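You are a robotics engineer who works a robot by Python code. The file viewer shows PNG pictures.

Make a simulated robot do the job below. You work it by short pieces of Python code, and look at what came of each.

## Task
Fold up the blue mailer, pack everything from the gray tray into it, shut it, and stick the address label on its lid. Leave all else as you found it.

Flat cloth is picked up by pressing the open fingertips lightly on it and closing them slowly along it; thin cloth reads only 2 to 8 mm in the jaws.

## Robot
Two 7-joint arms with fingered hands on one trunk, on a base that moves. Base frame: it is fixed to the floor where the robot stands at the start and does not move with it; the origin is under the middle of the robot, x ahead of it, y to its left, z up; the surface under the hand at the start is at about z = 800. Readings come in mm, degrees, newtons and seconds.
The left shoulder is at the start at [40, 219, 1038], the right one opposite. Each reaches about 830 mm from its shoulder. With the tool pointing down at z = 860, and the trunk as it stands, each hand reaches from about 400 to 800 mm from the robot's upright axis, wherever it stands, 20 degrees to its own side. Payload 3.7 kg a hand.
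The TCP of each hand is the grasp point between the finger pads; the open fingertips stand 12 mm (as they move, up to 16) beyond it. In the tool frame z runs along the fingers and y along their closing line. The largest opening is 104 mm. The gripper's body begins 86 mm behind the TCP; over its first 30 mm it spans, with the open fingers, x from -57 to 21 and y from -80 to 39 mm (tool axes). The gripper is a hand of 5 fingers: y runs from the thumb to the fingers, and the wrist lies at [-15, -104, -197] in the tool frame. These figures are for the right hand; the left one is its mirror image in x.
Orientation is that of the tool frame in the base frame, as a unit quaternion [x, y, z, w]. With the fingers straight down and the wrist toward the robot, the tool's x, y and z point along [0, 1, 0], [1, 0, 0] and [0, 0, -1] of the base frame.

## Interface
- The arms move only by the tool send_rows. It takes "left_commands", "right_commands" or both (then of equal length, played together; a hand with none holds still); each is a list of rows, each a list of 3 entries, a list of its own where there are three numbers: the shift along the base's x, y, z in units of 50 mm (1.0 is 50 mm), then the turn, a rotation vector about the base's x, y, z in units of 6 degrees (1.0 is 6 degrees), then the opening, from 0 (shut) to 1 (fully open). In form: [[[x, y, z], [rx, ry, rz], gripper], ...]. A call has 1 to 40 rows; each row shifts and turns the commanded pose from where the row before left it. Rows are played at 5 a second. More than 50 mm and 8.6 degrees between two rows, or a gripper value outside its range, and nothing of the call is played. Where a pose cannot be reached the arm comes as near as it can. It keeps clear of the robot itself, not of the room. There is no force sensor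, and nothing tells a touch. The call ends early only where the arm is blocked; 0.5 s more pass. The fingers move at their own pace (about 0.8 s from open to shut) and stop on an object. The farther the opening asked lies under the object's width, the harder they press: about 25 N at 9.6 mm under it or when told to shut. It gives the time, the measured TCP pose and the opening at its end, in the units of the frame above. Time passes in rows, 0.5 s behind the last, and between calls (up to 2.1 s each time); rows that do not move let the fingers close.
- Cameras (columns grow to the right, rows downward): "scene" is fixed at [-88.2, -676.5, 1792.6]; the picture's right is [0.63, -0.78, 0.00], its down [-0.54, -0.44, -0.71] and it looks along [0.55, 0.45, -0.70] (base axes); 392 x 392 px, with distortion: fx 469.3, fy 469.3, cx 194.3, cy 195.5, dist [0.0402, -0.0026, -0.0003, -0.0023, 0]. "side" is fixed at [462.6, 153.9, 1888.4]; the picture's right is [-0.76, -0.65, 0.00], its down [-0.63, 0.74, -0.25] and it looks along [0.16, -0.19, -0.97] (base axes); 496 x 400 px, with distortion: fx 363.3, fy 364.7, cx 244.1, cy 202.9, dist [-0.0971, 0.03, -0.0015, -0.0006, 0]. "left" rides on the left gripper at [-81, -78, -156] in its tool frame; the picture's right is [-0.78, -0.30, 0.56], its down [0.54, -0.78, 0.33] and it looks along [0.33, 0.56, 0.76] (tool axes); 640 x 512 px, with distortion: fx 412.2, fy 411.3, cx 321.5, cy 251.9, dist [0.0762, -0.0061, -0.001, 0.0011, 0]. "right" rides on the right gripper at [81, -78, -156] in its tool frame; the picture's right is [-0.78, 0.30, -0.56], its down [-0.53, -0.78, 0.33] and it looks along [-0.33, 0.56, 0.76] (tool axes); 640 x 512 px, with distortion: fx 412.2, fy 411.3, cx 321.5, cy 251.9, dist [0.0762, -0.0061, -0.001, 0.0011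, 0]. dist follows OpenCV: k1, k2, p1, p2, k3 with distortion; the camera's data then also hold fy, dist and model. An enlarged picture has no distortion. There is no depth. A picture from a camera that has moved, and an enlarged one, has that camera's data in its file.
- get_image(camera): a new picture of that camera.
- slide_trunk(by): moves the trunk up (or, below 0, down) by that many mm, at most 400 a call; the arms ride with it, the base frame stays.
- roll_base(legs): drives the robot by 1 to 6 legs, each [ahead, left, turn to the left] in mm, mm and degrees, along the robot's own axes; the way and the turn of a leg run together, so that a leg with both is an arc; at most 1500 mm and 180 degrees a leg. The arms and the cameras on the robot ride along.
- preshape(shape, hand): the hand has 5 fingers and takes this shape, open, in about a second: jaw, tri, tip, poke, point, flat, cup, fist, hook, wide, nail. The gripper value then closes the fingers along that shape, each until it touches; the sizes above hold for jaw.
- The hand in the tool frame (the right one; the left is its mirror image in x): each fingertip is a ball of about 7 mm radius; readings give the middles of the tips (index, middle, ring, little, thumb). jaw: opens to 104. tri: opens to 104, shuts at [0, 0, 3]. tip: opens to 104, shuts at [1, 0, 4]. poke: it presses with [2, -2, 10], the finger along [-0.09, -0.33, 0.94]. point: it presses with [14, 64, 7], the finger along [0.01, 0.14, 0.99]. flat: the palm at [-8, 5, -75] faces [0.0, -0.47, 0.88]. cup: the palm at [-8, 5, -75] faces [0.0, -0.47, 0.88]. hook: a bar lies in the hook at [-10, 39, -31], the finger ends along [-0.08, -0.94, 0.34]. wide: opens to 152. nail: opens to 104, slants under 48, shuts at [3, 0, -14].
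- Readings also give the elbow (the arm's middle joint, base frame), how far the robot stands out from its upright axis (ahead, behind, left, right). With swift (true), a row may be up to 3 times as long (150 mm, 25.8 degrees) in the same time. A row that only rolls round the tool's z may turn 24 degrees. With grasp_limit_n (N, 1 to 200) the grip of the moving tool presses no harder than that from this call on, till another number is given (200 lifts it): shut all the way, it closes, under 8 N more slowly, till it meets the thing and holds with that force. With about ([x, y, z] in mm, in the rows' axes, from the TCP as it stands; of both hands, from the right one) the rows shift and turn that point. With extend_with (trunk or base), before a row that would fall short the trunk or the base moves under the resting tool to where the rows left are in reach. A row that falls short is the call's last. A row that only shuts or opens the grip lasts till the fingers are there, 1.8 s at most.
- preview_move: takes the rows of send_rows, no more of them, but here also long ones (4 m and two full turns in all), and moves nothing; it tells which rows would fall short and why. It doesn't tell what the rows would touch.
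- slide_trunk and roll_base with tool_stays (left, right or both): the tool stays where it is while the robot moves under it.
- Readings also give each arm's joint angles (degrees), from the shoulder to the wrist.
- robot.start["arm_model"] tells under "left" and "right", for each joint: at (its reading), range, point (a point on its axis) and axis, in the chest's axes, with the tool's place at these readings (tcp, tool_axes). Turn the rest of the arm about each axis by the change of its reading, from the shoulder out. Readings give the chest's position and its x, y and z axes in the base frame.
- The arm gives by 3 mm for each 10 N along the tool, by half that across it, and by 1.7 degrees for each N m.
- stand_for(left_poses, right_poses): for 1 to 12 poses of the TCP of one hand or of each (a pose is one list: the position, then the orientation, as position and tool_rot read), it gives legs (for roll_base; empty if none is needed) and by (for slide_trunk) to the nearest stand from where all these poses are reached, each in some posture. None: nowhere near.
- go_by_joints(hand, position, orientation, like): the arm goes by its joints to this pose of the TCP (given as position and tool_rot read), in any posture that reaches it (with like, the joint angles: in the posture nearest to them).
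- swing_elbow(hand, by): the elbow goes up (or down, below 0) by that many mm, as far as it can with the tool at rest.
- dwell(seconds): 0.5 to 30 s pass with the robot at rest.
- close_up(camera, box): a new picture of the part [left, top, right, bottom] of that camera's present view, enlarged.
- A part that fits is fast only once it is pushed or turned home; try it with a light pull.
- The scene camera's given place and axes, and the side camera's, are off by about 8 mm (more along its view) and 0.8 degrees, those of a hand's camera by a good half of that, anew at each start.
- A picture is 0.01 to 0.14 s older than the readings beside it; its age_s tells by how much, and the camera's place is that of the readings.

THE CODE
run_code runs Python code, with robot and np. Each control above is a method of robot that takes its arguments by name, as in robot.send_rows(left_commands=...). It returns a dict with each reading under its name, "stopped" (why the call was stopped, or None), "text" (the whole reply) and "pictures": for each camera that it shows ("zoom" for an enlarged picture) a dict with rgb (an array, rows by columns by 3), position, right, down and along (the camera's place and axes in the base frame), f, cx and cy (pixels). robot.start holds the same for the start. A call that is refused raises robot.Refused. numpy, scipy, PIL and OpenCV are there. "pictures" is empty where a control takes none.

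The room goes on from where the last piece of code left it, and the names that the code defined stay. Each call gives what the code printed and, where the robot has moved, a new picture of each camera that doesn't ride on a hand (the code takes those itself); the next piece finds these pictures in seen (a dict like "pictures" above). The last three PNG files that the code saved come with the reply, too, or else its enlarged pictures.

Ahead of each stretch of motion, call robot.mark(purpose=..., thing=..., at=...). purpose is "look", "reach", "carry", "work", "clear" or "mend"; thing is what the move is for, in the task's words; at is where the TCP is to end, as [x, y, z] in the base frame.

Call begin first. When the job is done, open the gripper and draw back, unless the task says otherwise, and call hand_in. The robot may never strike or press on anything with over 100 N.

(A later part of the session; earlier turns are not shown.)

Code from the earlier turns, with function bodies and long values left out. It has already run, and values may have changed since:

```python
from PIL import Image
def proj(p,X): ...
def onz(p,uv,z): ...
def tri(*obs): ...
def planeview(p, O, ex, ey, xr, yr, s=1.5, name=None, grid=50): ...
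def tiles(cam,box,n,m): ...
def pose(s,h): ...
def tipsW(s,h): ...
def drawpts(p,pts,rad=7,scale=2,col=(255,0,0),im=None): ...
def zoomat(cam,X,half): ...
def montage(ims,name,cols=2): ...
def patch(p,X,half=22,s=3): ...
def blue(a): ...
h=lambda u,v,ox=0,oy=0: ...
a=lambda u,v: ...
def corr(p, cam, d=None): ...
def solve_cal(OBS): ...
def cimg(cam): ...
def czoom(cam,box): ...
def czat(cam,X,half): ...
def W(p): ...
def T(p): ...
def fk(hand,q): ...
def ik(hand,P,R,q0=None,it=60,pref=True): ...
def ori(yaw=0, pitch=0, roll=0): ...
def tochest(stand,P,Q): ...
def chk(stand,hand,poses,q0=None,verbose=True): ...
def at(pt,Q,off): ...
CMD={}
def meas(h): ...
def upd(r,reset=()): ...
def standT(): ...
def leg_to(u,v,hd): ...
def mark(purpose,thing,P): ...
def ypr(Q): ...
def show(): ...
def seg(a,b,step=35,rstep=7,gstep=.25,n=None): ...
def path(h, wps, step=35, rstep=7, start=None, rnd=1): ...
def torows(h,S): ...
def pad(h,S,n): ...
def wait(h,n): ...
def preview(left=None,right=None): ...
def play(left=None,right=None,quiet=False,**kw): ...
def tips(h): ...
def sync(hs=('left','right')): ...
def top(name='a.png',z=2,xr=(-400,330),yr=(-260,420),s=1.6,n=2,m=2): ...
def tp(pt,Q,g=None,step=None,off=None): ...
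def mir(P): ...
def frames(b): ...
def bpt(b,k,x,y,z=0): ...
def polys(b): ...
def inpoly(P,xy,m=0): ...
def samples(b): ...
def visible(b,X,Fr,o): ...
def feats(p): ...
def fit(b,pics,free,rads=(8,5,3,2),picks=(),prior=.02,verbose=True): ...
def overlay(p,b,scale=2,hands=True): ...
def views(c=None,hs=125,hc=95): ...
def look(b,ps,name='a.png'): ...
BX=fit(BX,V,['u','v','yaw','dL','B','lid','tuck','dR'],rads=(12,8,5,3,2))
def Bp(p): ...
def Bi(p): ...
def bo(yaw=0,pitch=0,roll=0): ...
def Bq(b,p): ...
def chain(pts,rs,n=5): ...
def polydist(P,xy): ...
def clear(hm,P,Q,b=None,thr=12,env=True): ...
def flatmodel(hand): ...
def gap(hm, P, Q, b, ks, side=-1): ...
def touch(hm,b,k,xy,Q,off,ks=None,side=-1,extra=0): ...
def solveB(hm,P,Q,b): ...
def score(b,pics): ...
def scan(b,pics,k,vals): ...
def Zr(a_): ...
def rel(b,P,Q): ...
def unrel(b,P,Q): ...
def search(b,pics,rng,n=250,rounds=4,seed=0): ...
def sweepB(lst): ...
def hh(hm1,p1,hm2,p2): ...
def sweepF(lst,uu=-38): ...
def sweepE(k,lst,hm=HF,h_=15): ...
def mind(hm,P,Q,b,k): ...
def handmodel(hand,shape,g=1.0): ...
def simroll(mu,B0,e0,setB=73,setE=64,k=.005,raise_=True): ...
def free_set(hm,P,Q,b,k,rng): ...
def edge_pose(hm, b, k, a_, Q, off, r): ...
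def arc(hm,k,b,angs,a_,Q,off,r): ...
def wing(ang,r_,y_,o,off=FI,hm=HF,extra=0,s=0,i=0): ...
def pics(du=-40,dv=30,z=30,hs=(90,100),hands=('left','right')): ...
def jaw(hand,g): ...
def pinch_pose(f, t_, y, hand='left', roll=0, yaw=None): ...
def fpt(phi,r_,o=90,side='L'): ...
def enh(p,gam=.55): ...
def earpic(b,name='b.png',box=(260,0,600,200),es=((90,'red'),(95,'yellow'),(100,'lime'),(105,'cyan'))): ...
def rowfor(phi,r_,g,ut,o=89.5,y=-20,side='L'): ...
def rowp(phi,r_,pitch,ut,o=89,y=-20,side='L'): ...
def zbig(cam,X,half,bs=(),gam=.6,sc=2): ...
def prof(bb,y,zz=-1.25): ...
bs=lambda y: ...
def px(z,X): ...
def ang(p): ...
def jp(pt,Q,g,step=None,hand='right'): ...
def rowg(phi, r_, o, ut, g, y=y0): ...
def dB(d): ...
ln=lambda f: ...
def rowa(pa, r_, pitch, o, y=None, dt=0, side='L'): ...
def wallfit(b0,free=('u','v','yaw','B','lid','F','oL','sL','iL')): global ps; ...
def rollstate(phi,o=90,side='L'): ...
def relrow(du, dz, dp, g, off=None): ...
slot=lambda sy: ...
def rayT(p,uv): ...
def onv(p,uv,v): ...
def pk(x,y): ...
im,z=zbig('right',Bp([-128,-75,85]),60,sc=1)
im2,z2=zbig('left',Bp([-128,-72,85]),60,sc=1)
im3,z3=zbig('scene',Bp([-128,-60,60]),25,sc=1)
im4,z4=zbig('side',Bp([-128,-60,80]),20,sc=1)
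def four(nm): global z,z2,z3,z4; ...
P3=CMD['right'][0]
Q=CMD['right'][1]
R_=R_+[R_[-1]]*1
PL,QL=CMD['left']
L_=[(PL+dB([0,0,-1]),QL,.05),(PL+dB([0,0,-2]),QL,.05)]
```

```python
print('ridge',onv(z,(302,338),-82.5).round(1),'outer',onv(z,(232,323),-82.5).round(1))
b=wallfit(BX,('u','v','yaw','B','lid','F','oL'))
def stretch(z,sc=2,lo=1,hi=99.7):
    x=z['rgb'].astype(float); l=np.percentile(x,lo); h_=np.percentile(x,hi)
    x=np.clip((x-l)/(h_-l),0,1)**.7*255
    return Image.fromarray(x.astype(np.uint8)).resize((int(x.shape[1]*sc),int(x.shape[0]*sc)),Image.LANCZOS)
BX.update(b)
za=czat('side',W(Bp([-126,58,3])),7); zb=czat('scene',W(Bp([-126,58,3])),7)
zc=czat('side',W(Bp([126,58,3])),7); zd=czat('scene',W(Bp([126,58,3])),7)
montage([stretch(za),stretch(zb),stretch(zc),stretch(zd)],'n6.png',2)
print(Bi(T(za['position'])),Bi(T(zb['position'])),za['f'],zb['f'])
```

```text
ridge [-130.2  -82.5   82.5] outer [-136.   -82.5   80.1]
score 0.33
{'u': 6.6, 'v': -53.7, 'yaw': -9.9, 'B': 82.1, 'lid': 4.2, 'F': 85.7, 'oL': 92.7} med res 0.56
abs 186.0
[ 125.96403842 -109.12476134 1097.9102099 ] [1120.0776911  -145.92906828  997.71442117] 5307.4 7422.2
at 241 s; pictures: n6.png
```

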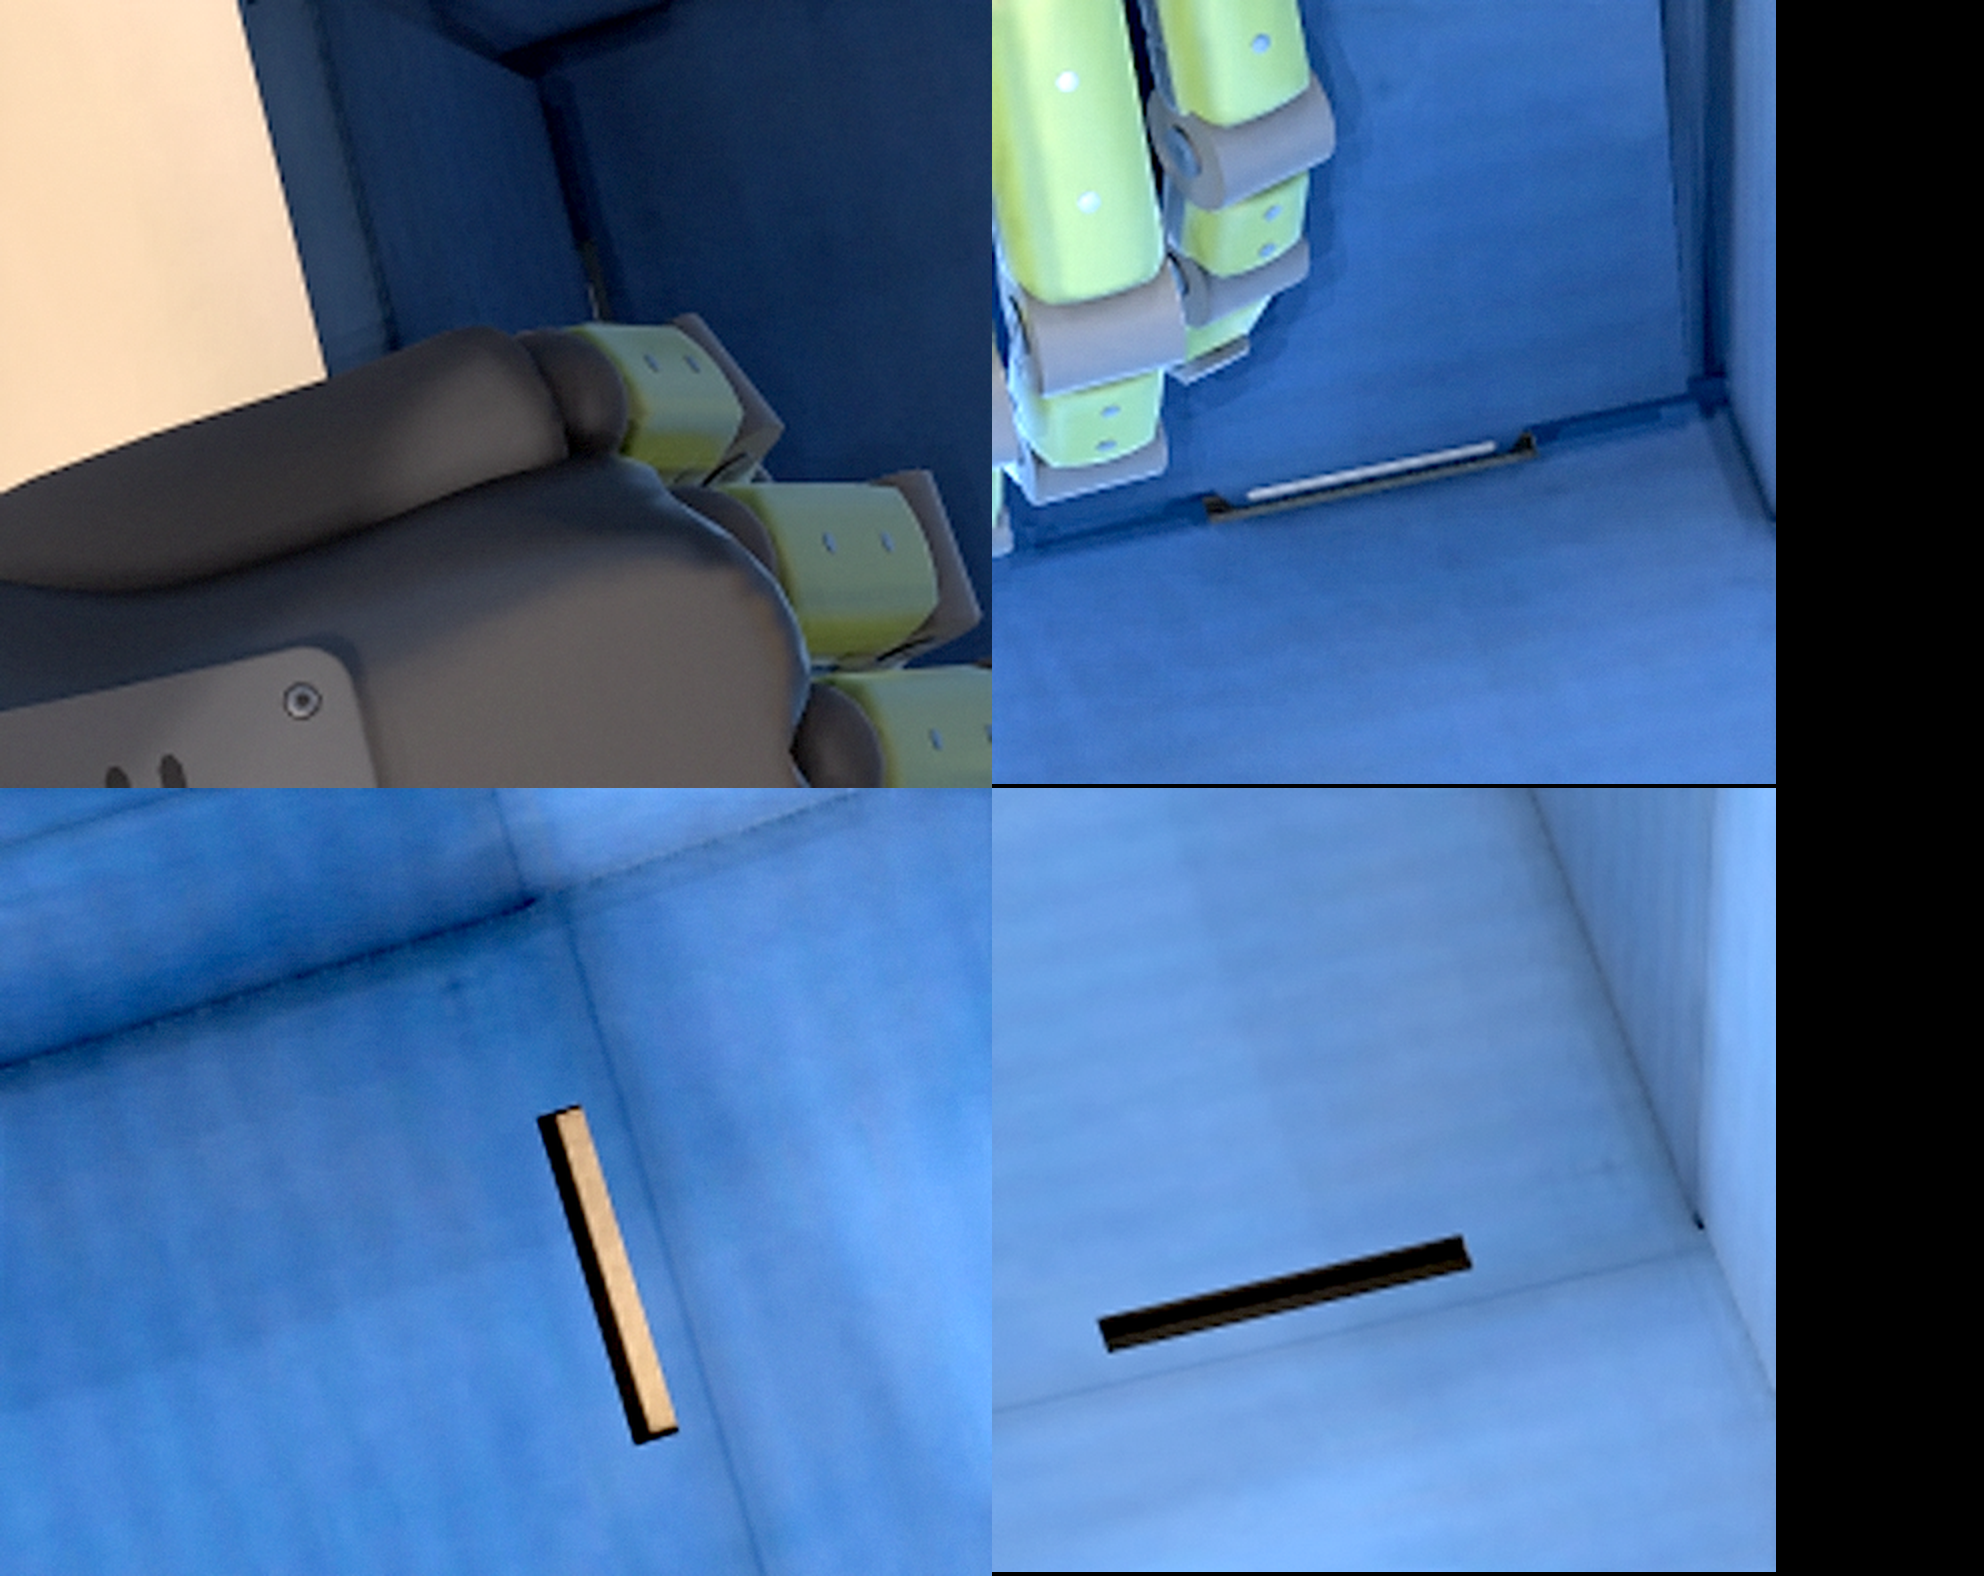

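```python
BX.update(sL=66,iL=112)
ps=pics(du=20,dv=40,z=100,hs=(100,110))
b=fit(BX,ps,['u','v','yaw','B','lid','F','oL','tuck','eBR','eFR','dR','dL'],rads=(5,3,2),prior=.03)
montage([overlay(enh(p,.7),b,2) for p in ps[:2]],'n7.png',2)
```

```text
{'u': 6.1, 'v': -55.6, 'yaw': -10.8, 'B': 80.1, 'lid': 6.5, 'F': 86.0, 'oL': 92.9, 'tuck': 0.1, 'eBR': -1.2, 'eFR': 2.3, 'dR': 6.5, 'dL': 10.7} med res 0.52
at 241 s; pictures: n7.png
```

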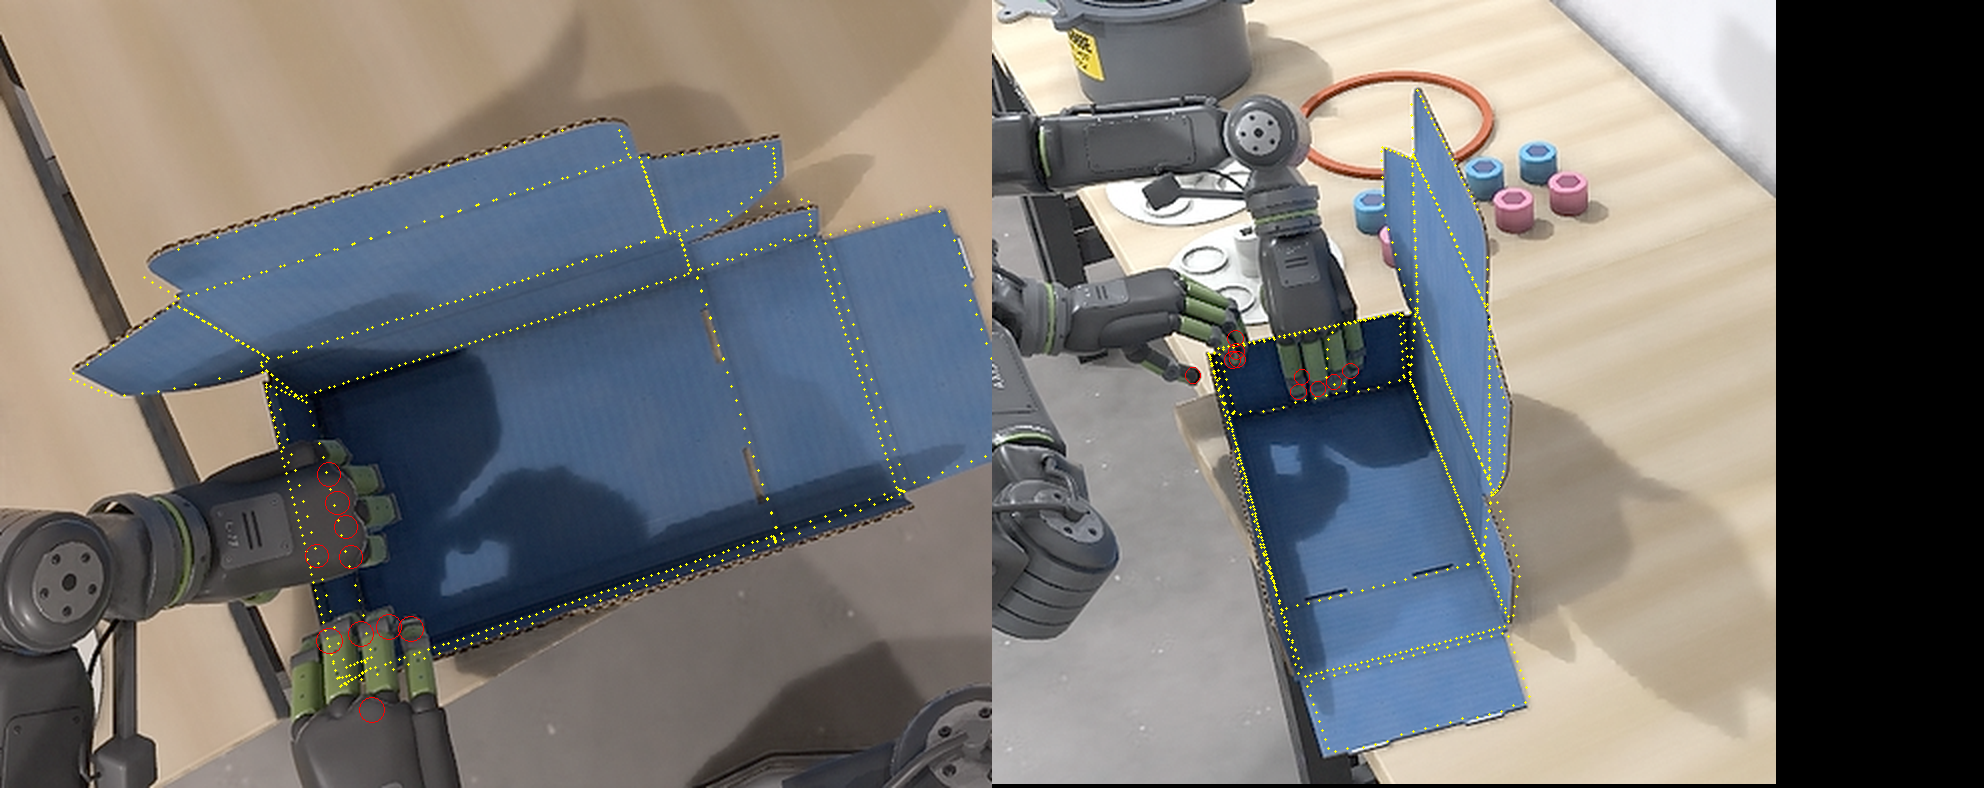

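```python
b0={**BX,'B':85,'lid':.5,'F':85.5,'yaw':-12.5,'u':8,'v':-60,'oL':91}
b=search(b0,ps,{'u':4,'v':4,'yaw':1.5,'B':2,'F':2},n=120,rounds=3)
b=fit(b,ps,['u','v','yaw','B','lid','F','oL','eBR','eFR','dR','dL'],rads=(4,3,2),prior=.05)
montage([overlay(enh(p,.7),b,2) for p in ps[:2]],'n8.png',2)
```

```text
score 0.44
{'u': 9.1, 'v': -58.3, 'yaw': -11.6, 'B': 83.5, 'lid': 1.4, 'F': 87.2, 'oL': 90.3, 'eBR': -1.6, 'eFR': 0.4, 'dR': 0.4, 'dL': 9.3} med res 0.51
at 241 s; pictures: n8.png
```

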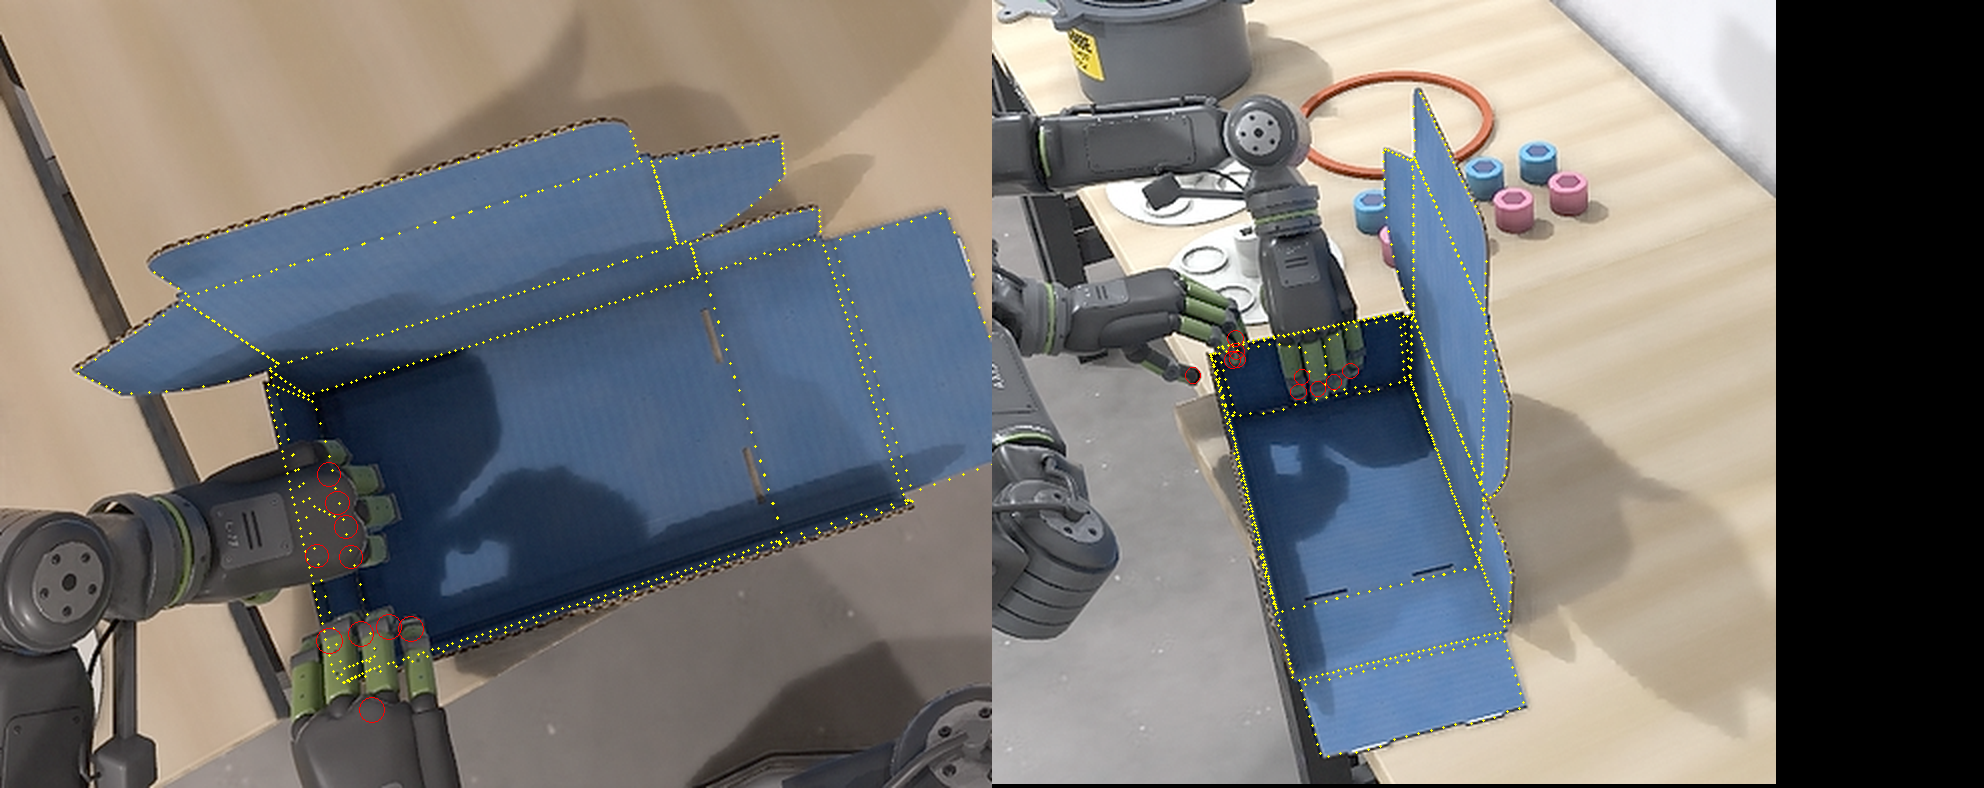

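```python
BX.update({k:b[k] for k in ('u','v','yaw','F','oL','dL')}); BX['B']=84.2; BX['lid']=.6
im,z=zbig('right',Bp([-131,-78,84]),45,sc=2); im.save('n9.png')
print([Bi(t).round(1) for t in tips('right')],[Bi(t).round(1) for t in tips('left')])
print(Bi(T(z['position'])), z['f'])
```

```text
[array([-127.5,  -65.5,   89.4]), array([-110.2,  -67.2,   87.4]), array([-93.1, -68.2,  91.9]), array([-79.8, -73.2, 102.3]), array([-119.4, -108.7,   64.5])] [array([-120.8,  -19.7,   21.8]), array([-119.4,   -1.6,   21.5]), array([-120.3,   13.5,   25. ]), array([-119.2,   30.3,   35.1]), array([-139.7,  -13. ,   23.4])]
[-192.52626183 -236.54076756  173.35832364] 2930.4
at 241 s; pictures: n9.png
```

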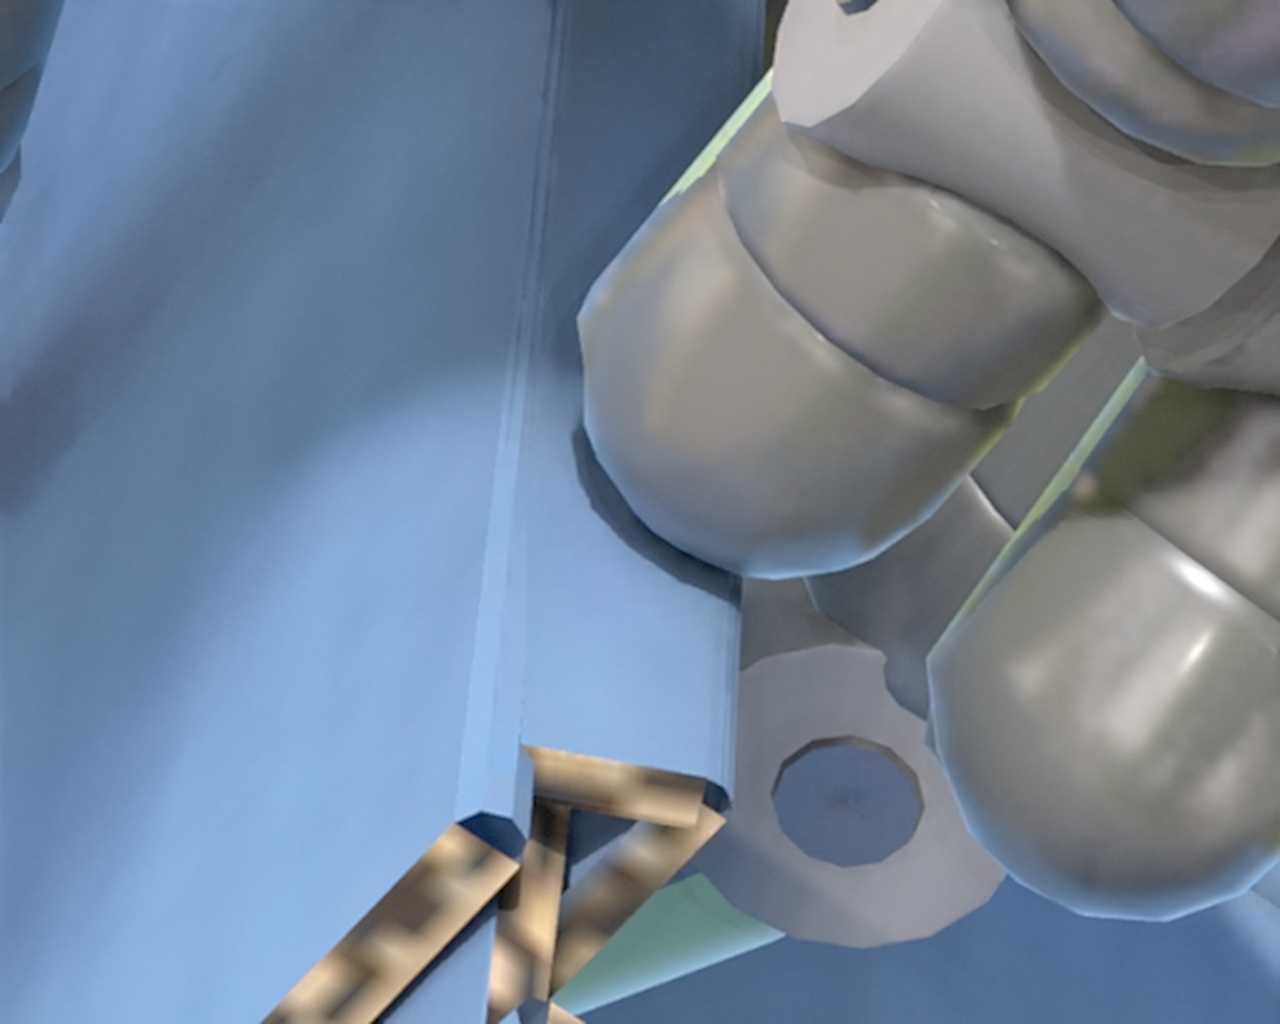

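```python
def pv(px,v): return onv(z,(px[0]/2-.25,px[1]/2-.25),v)[[0,2]]
A=pv((523,745),-82.5);B_=pv((705,778),-82.5);C=pv((698,828),-82.5)
print('strip',A.round(1),B_.round(1),C.round(1),np.degrees(np.arctan2(B_[0]-A[0],B_[1]-A[1])).round(1),np.linalg.norm(B_-A))
A=pv((725,820),-82.5);B_=pv((553,995),-82.2); print('inner',A.round(1),B_.round(1),np.degrees(np.arctan2(B_[0]-A[0],B_[1]-A[1])).round(1))
A=pv((457,824),-86.5);B_=pv((262,1022),-86.5);C=pv((520,862),-86.5); print('outer',A.round(1),B_.round(1),C.round(1),np.degrees(np.arctan2(A[0]-B_[0],A[1]-B_[1])).round(1))
for px in ((500,905),(565,890),(533,810),(570,810),(490,1015),(550,995)):
    o,d=rayT(z,(px[0]/2,px[1]/2)); o2=Bi(o); d2=Bi(o+d)-o2
    print(px,[(o2+d2*(uu-o2[0])/d2[0]).round(1) for uu in (-133,-130.5)])
```

```text
strip [-132.7   81.1] [-127.4   83.7] [-126.4   82. ] 63.3 5.930873098057363
inner [-125.9   82.8] [-125.8   73.6] 179.4
outer [-134.    79.8] [-134.2   69.6] [-131.6   79.8] 0.9
(500, 905) [array([-133. ,  -91.2,   81.1]), array([-130.5,  -85.1,   77.3])]
(565, 890) [array([-133. ,  -94.1,   84.6]), array([-130.5,  -88.1,   80.9])]
(533, 810) [array([-133. ,  -87.8,   82.5]), array([-130.5,  -81.6,   78.7])]
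(570, 810) [array([-133. ,  -90. ,   84.5]), array([-130.5,  -83.8,   80.8])]
(490, 1015) [array([-133. ,  -96.7,   81.2]), array([-130.5,  -90.8,   77.3])]
(550, 995) [array([-133. ,  -98.8,   84.3]), array([-130.5,  -93. ,   80.5])]
at 241 s; pictures: none, as the robot has not moved
```

```python
BX.update(sL=63,iL=116)
Q=bo(0,32,0); g=.5
def lidtop(Bang,lid=.6,u=-50,dz=14): return Bi(bpt({**BX,'B':Bang,'lid':lid},'tuck',u,403-dz,-8.25))
print(lidtop(84.2).round(1),lidtop(91,1.5).round(1))
Pn,Qn=CMD['right']
t0=lidtop(84.2); t1=lidtop(91,1.5)
wps=[(Pn+dB([0,-3,32]),Qn,.3,20), jp(Bp([-70,-50,190]),Q,.45,45), jp(Bp([-50,55,338]),Q,g,45), jp(Bp([-50,t0[1]+9,338]),Q,g,35), jp(Bp(t0+[0,9,0]),Q,g,20), jp(Bp(t1),Q,g,10)]
R_=path('right',wps)
for p_,q_,g_ in R_: print(Bi(p_).round(0),clear(jaw('right',g_),p_,q_,BX,thr=10),hh(jaw('right',g_),(p_,q_),jaw('left',.1),CMD['left']))
preview(right=R_)
print(clear(jaw('left',.1),*CMD['left'],{**BX,'B':92,'lid':3},thr=30)[-12:])
```

```text
[-50.  122.5 302.2] [-50.   83.1 304.4]
[-119.  -92.   84.] ['index/eFL+ 8', 'index/oL+ 5', 'index/sL- 1', 'index/iL+ 1'] middle-palm 23
[-115.  -91.  106.] [] index-palm 26
[-100.  -85.  139.] [] index-palm 33
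[-85. -75. 175.] [] index-palm 60
[-77. -57. 207.] [] index-wrist 78
[-73. -37. 236.] [] index-wrist 89
[-69. -16. 265.] [] thumb-wrist 102
[-65.   4. 295.] [] thumb-wrist 112
[-62.  26. 317.] [] thumb-wrist 121
[-61.  50. 324.] [] thumb-wrist 126
[-61.  76. 324.] [] thumb-wrist 131
[-61.  95. 319.] [] thumb-wrist 134
[-61. 101. 306.] ['index/tuck- 8', 'middle/tuck- 8', 'ring/tuck- 8'] thumb-wrist 132
[-61. 101. 288.] ['index/tuck- 0', 'middle/tuck- 6', 'ring/tuck- 3', 'little/tuck- -2'] cam-wrist 118
[-61.  92. 289.] ['index/tuck- -7', 'middle/tuck- -4', 'ring/tuck- -6', 'little/tuck+ -4'] cam-wrist 121
[-61.  82. 289.] ['index/tuck+ -6', 'middle/tuck+ -6', 'ring/tuck+ -4', 'little/tuck+ 5'] thumb-wrist 119
[-61.  72. 289.] ['index/tuck+ 4', 'middle/tuck+ 4', 'ring/tuck+ 5'] thumb-wrist 117
[-61.  63. 290.] [] thumb-wrist 115
[-61.  53. 290.] [] thumb-wrist 113
preview 19 every row is in reach
right fingertips at the last pose, as now bent (base frame): [[713.0, 220.0, 1100.0], [701.0, 208.0, 1099.0], [690.0, 194.0, 1102.0], [679.0, 185.0, 1114.0], [673.0, 239.0, 1075.0]]
['middle/iL- -0', 'ring/iL- 1', 'little/iL- 3', 'thumb/iL+ 8', 'palm/iL- 11', 'palm/dL+ 30', 'wrist/dL+ 17', 'index/table 11', 'middle/table 11', 'ring/table 15', 'little/table 27', 'thumb/table 11']
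at 241 s; pictures: scene, side
```

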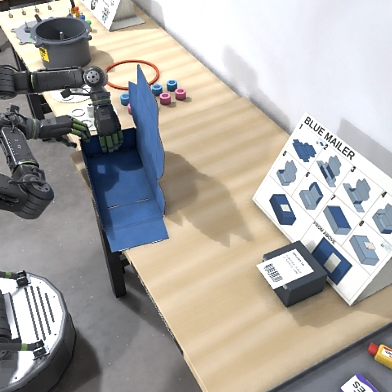

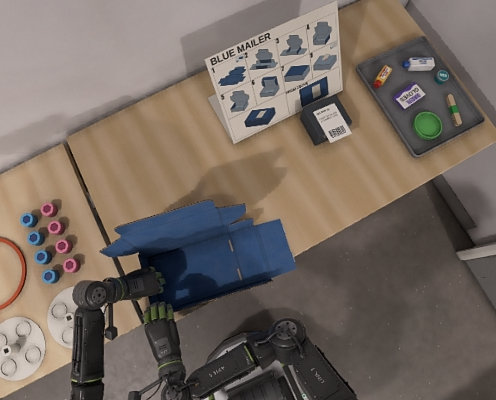

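```python
Q=bo(0,30,0); g=.55; hm=jaw('right',g); off=[-11,7+52*g,4]
def hookP(Bang,lid,extra=0,dz=26): return touch(hm,{**BX,'B':Bang,'lid':lid},'tuck',(-50,403-dz),Q,off,extra=extra)
Pa=hookP(84.2,.6,7); Pb=hookP(90.5,1.5)
print(Bi(Pa),Bi(Pb))
wps=[(Pn+dB([0,-3,32]),Qn,.3,20), jp(Bp([-70,-50,190]),Q,.45,45), (Pa+dB([0,-75,50]),Q,g,45), (Pa+dB([0,2,48]),Q,g,35), (Pa,Q,g,19), (Pb,Q,g,10)]
R_=path('right',wps)
for p_,q_,g_ in R_[7:]: print(Bi(p_).round(0),clear(jaw('right',g_),p_,q_,BX,thr=10))
PL,QL=CMD['left']
L_=wait('left',3)+[(PL+dB([-1,0,2]),QL,.115)]
mark('work','back wall of the blue mailer',Pb)
play(left=L_,right=R_)
ps=pics(du=20,dv=40,z=100,hs=(100,110))
b0={**BX,'B':90,'lid':2}
b=search(b0,ps,{'u':2,'v':2,'yaw':1.5,'B':3,'lid':3,'F':2},n=120,rounds=3)
b=fit(b,ps,['u','v','yaw','B','lid','tuck','F','oL','dL'],rads=(4,3,2),prior=.05)
im3,z3=zbig('scene',Bp([-122,-45,5]),11,sc=1); im4,z4=zbig('scene',Bp([-122,45,5]),11,sc=1)
montage([overlay(enh(p,.7),b,2) for p in ps[:2]]+[im3.resize((700,700)),im4.resize((700,700))],'n10.png',2)
```

```text
[-61.         255.10699603 260.73467186] [-61.         153.25232597 281.55987495]
[-70.  69. 254.] ['index/tuck+ 2', 'middle/tuck+ 2', 'ring/tuck+ 4']
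[-67. 106. 273.] ['index/tuck- 1', 'ring/tuck- 6', 'little/tuck- -3']
[-64. 143. 292.] ['thumb/tuck+ -9']
[-62. 177. 306.] ['thumb/tuck- 1']
[-61. 206. 310.] []
[-61. 231. 309.] []
[-61. 257. 309.] []
[-61. 256. 293.] []
[-61. 256. 277.] []
[-61. 255. 261.] ['wrist/tuck+ 1']
[-61. 246. 263.] ['wrist/tuck- 0']
[-61. 237. 265.] ['wrist/tuck+ 0']
[-61. 227. 266.] ['wrist/tuck+ 3']
[-61. 218. 268.] ['wrist/tuck+ 7']
[-61. 209. 270.] ['thumb/tuck- 9']
[-61. 200. 272.] ['thumb/tuck- 2']
[-61. 190. 274.] ['thumb/tuck- -5']
[-61. 181. 276.] ['thumb/tuck- -11']
[-61. 172. 278.] ['thumb/tuck+ -14']
[-61. 163. 280.] ['thumb/tuck+ -12']
[-61. 153. 282.] ['thumb/tuck- -10']
left P [-120.8  -43.8   22.9] ypr [-101.8   -1.7   -0.3] w 13.3 jaw dev [ 0.4  1.2 -1.3] 0.5deg q [53, 20, -46, 61, 80, -83, -73]
right P [-18.5 105.5 280.9] ypr [-11.7  29.9  -0.3] w 57.0 jaw dev [ 1.3  1.4 -0.7] 0.3deg q [88, 5, -84, 70, 21, -75, 78]
stand [ -54.9 -586.4   -4.8  151. ] t 247.4
score 0.28
{'u': 7.2, 'v': -53.0, 'yaw': -11.1, 'B': 86.7, 'lid': 0.9, 'tuck': -1.5, 'F': 89.6, 'oL': 90.3, 'dL': 7.8} med res 0.38
at 247 s; pictures: scene, side, n10.png
```

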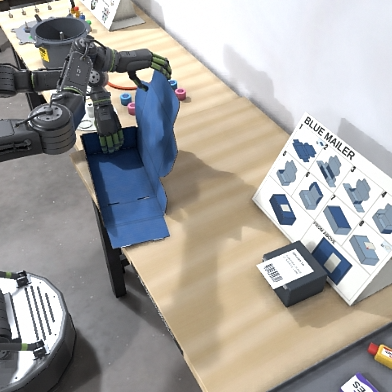

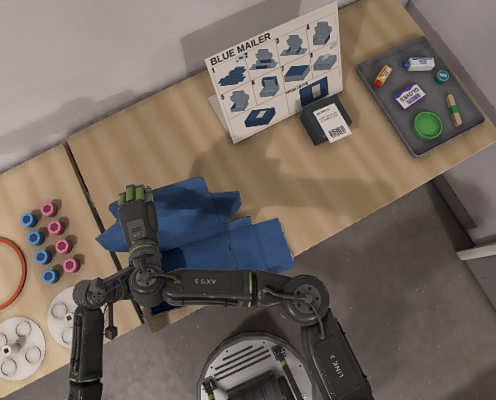

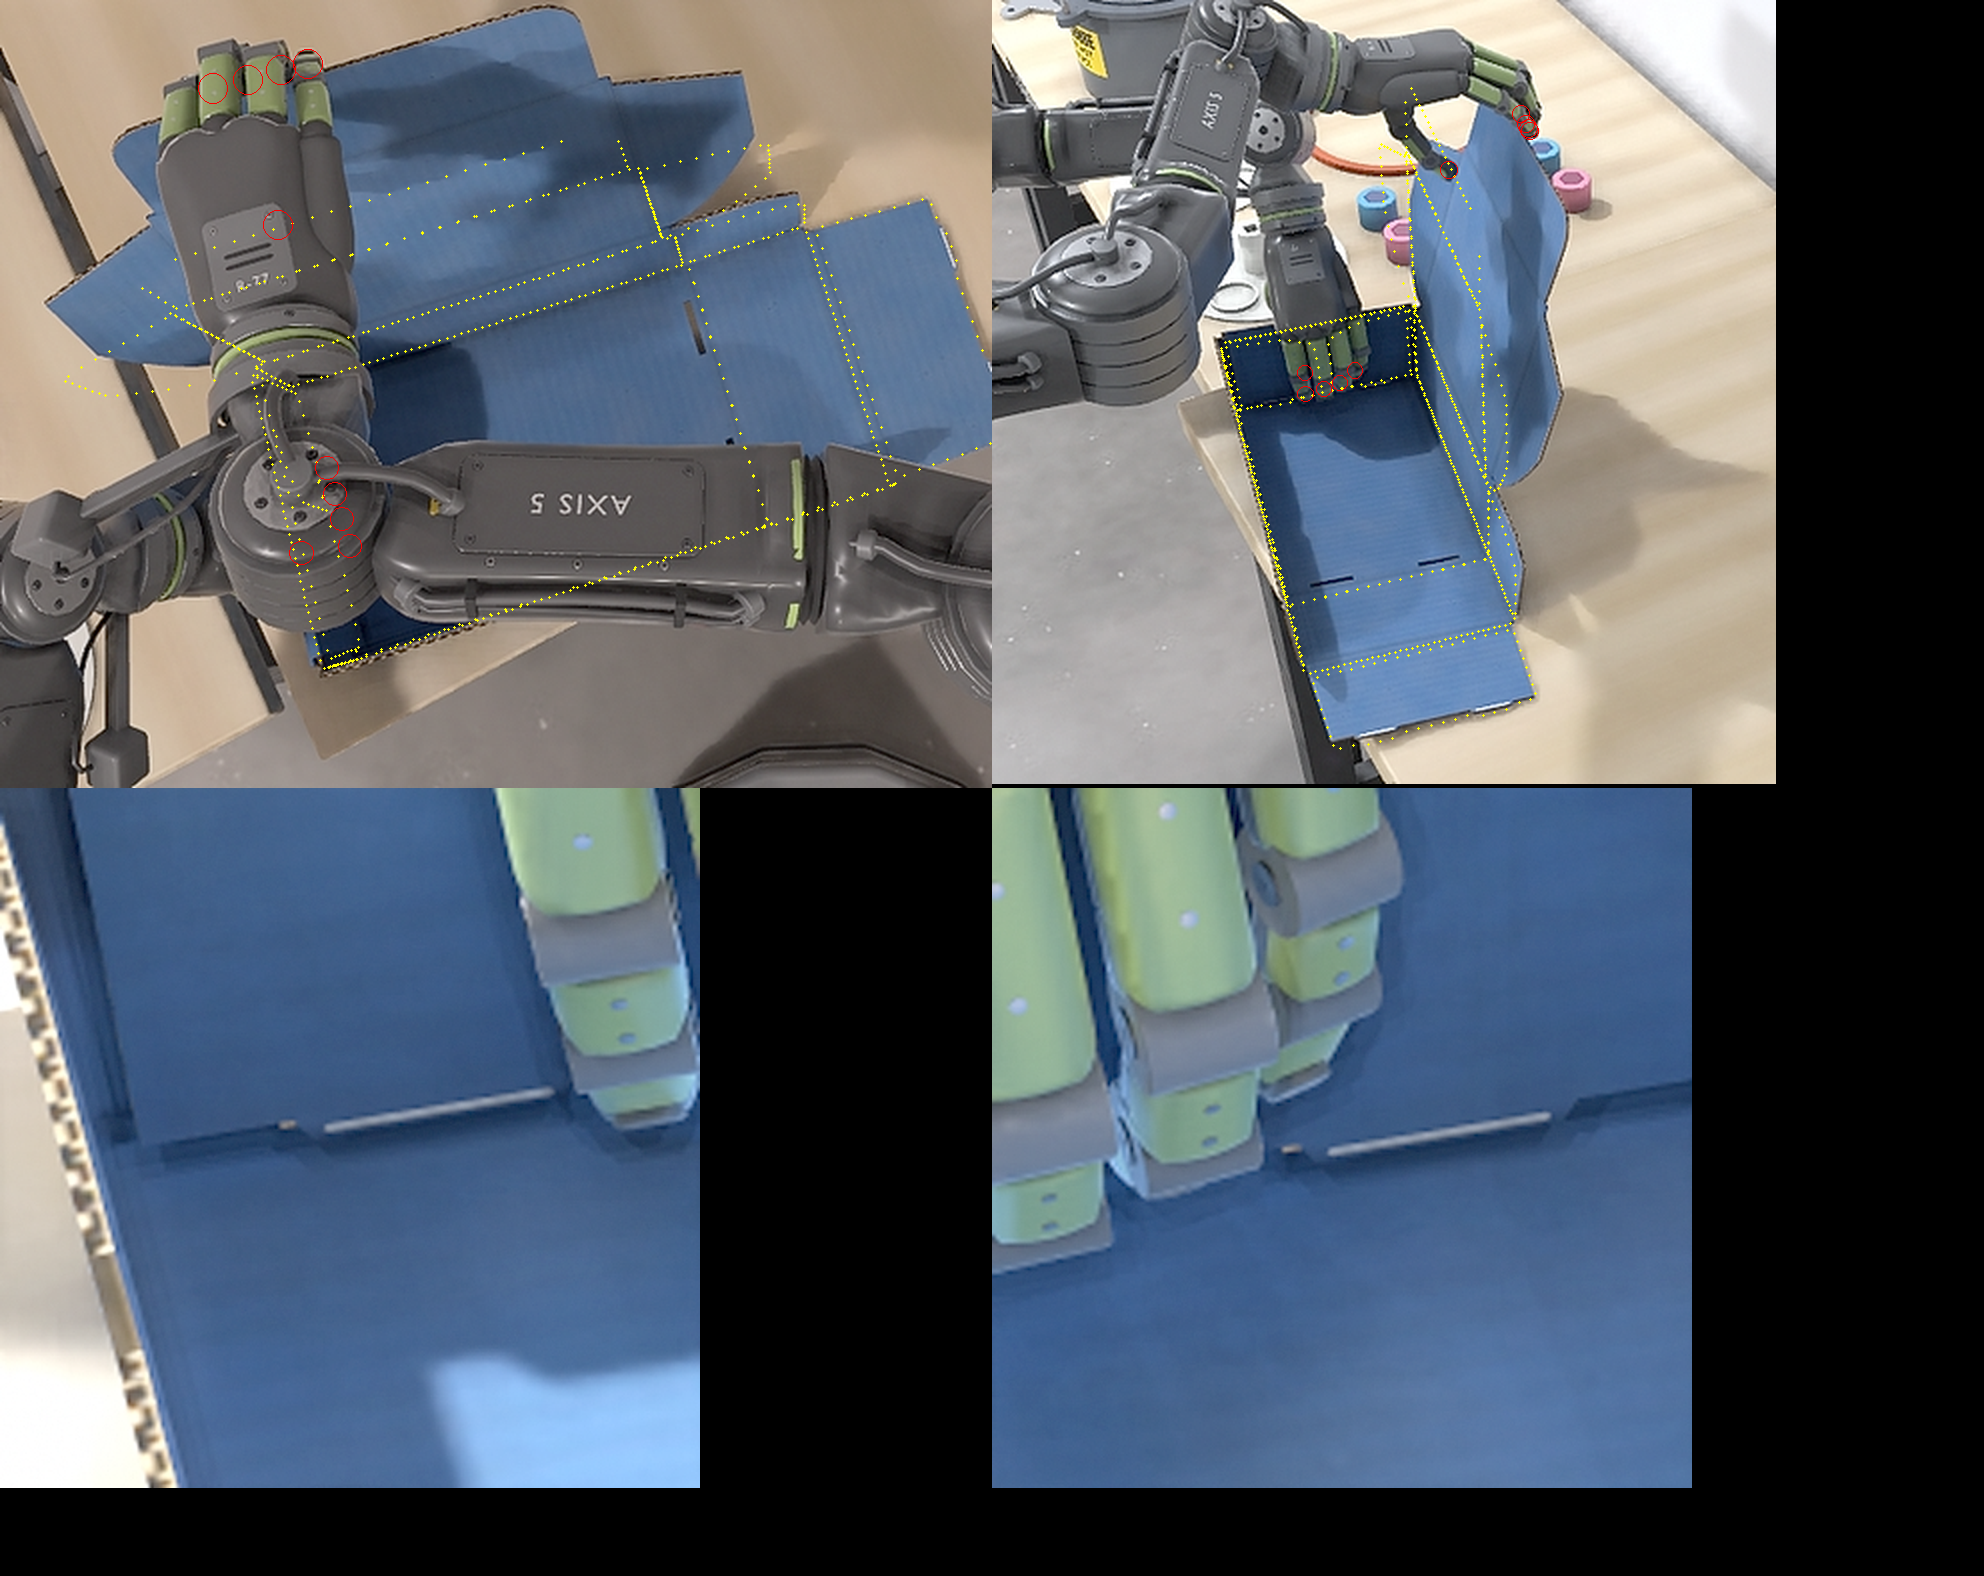

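```python
b0={**BX,'B':84,'lid':-17,'tuck':0,'u':6,'v':-52,'yaw':-11,'rx':-1,'z':1}
b=search(b0,ps,{'u':4,'v':5,'yaw':1.5,'B':4,'lid':6,'tuck':6,'F':2,'rx':2,'z':2},n=200,rounds=4)
b=fit(b,ps,['u','v','yaw','z','rx','ry','B','lid','tuck','F','oL','dL'],rads=(4,3,2),prior=.05)
montage([overlay(enh(p,.7),b,2) for p in ps[:2]]+[overlay(enh(p,.7),b,1) for p in ps[2:]],'n11.png',2)
print([Bi(t).round(1) for t in tips('right')])
```

```text
score 0.34
{'u': 5.7, 'v': -52.9, 'yaw': -11.2, 'z': 3.4, 'rx': -2.1, 'ry': -0.0, 'B': 83.5, 'lid': -8.8, 'tuck': -2.8, 'F': 87.1, 'oL': 89.8, 'dL': 9.6} med res 0.37
[array([-66.6, 188.7, 295.5]), array([-49.3, 187.9, 295.9]), array([-32.6, 186.6, 299.5]), array([-17.4, 181.7, 310.8]), array([-59.7, 123.9, 260. ])]
at 247 s; pictures: n11.png
```

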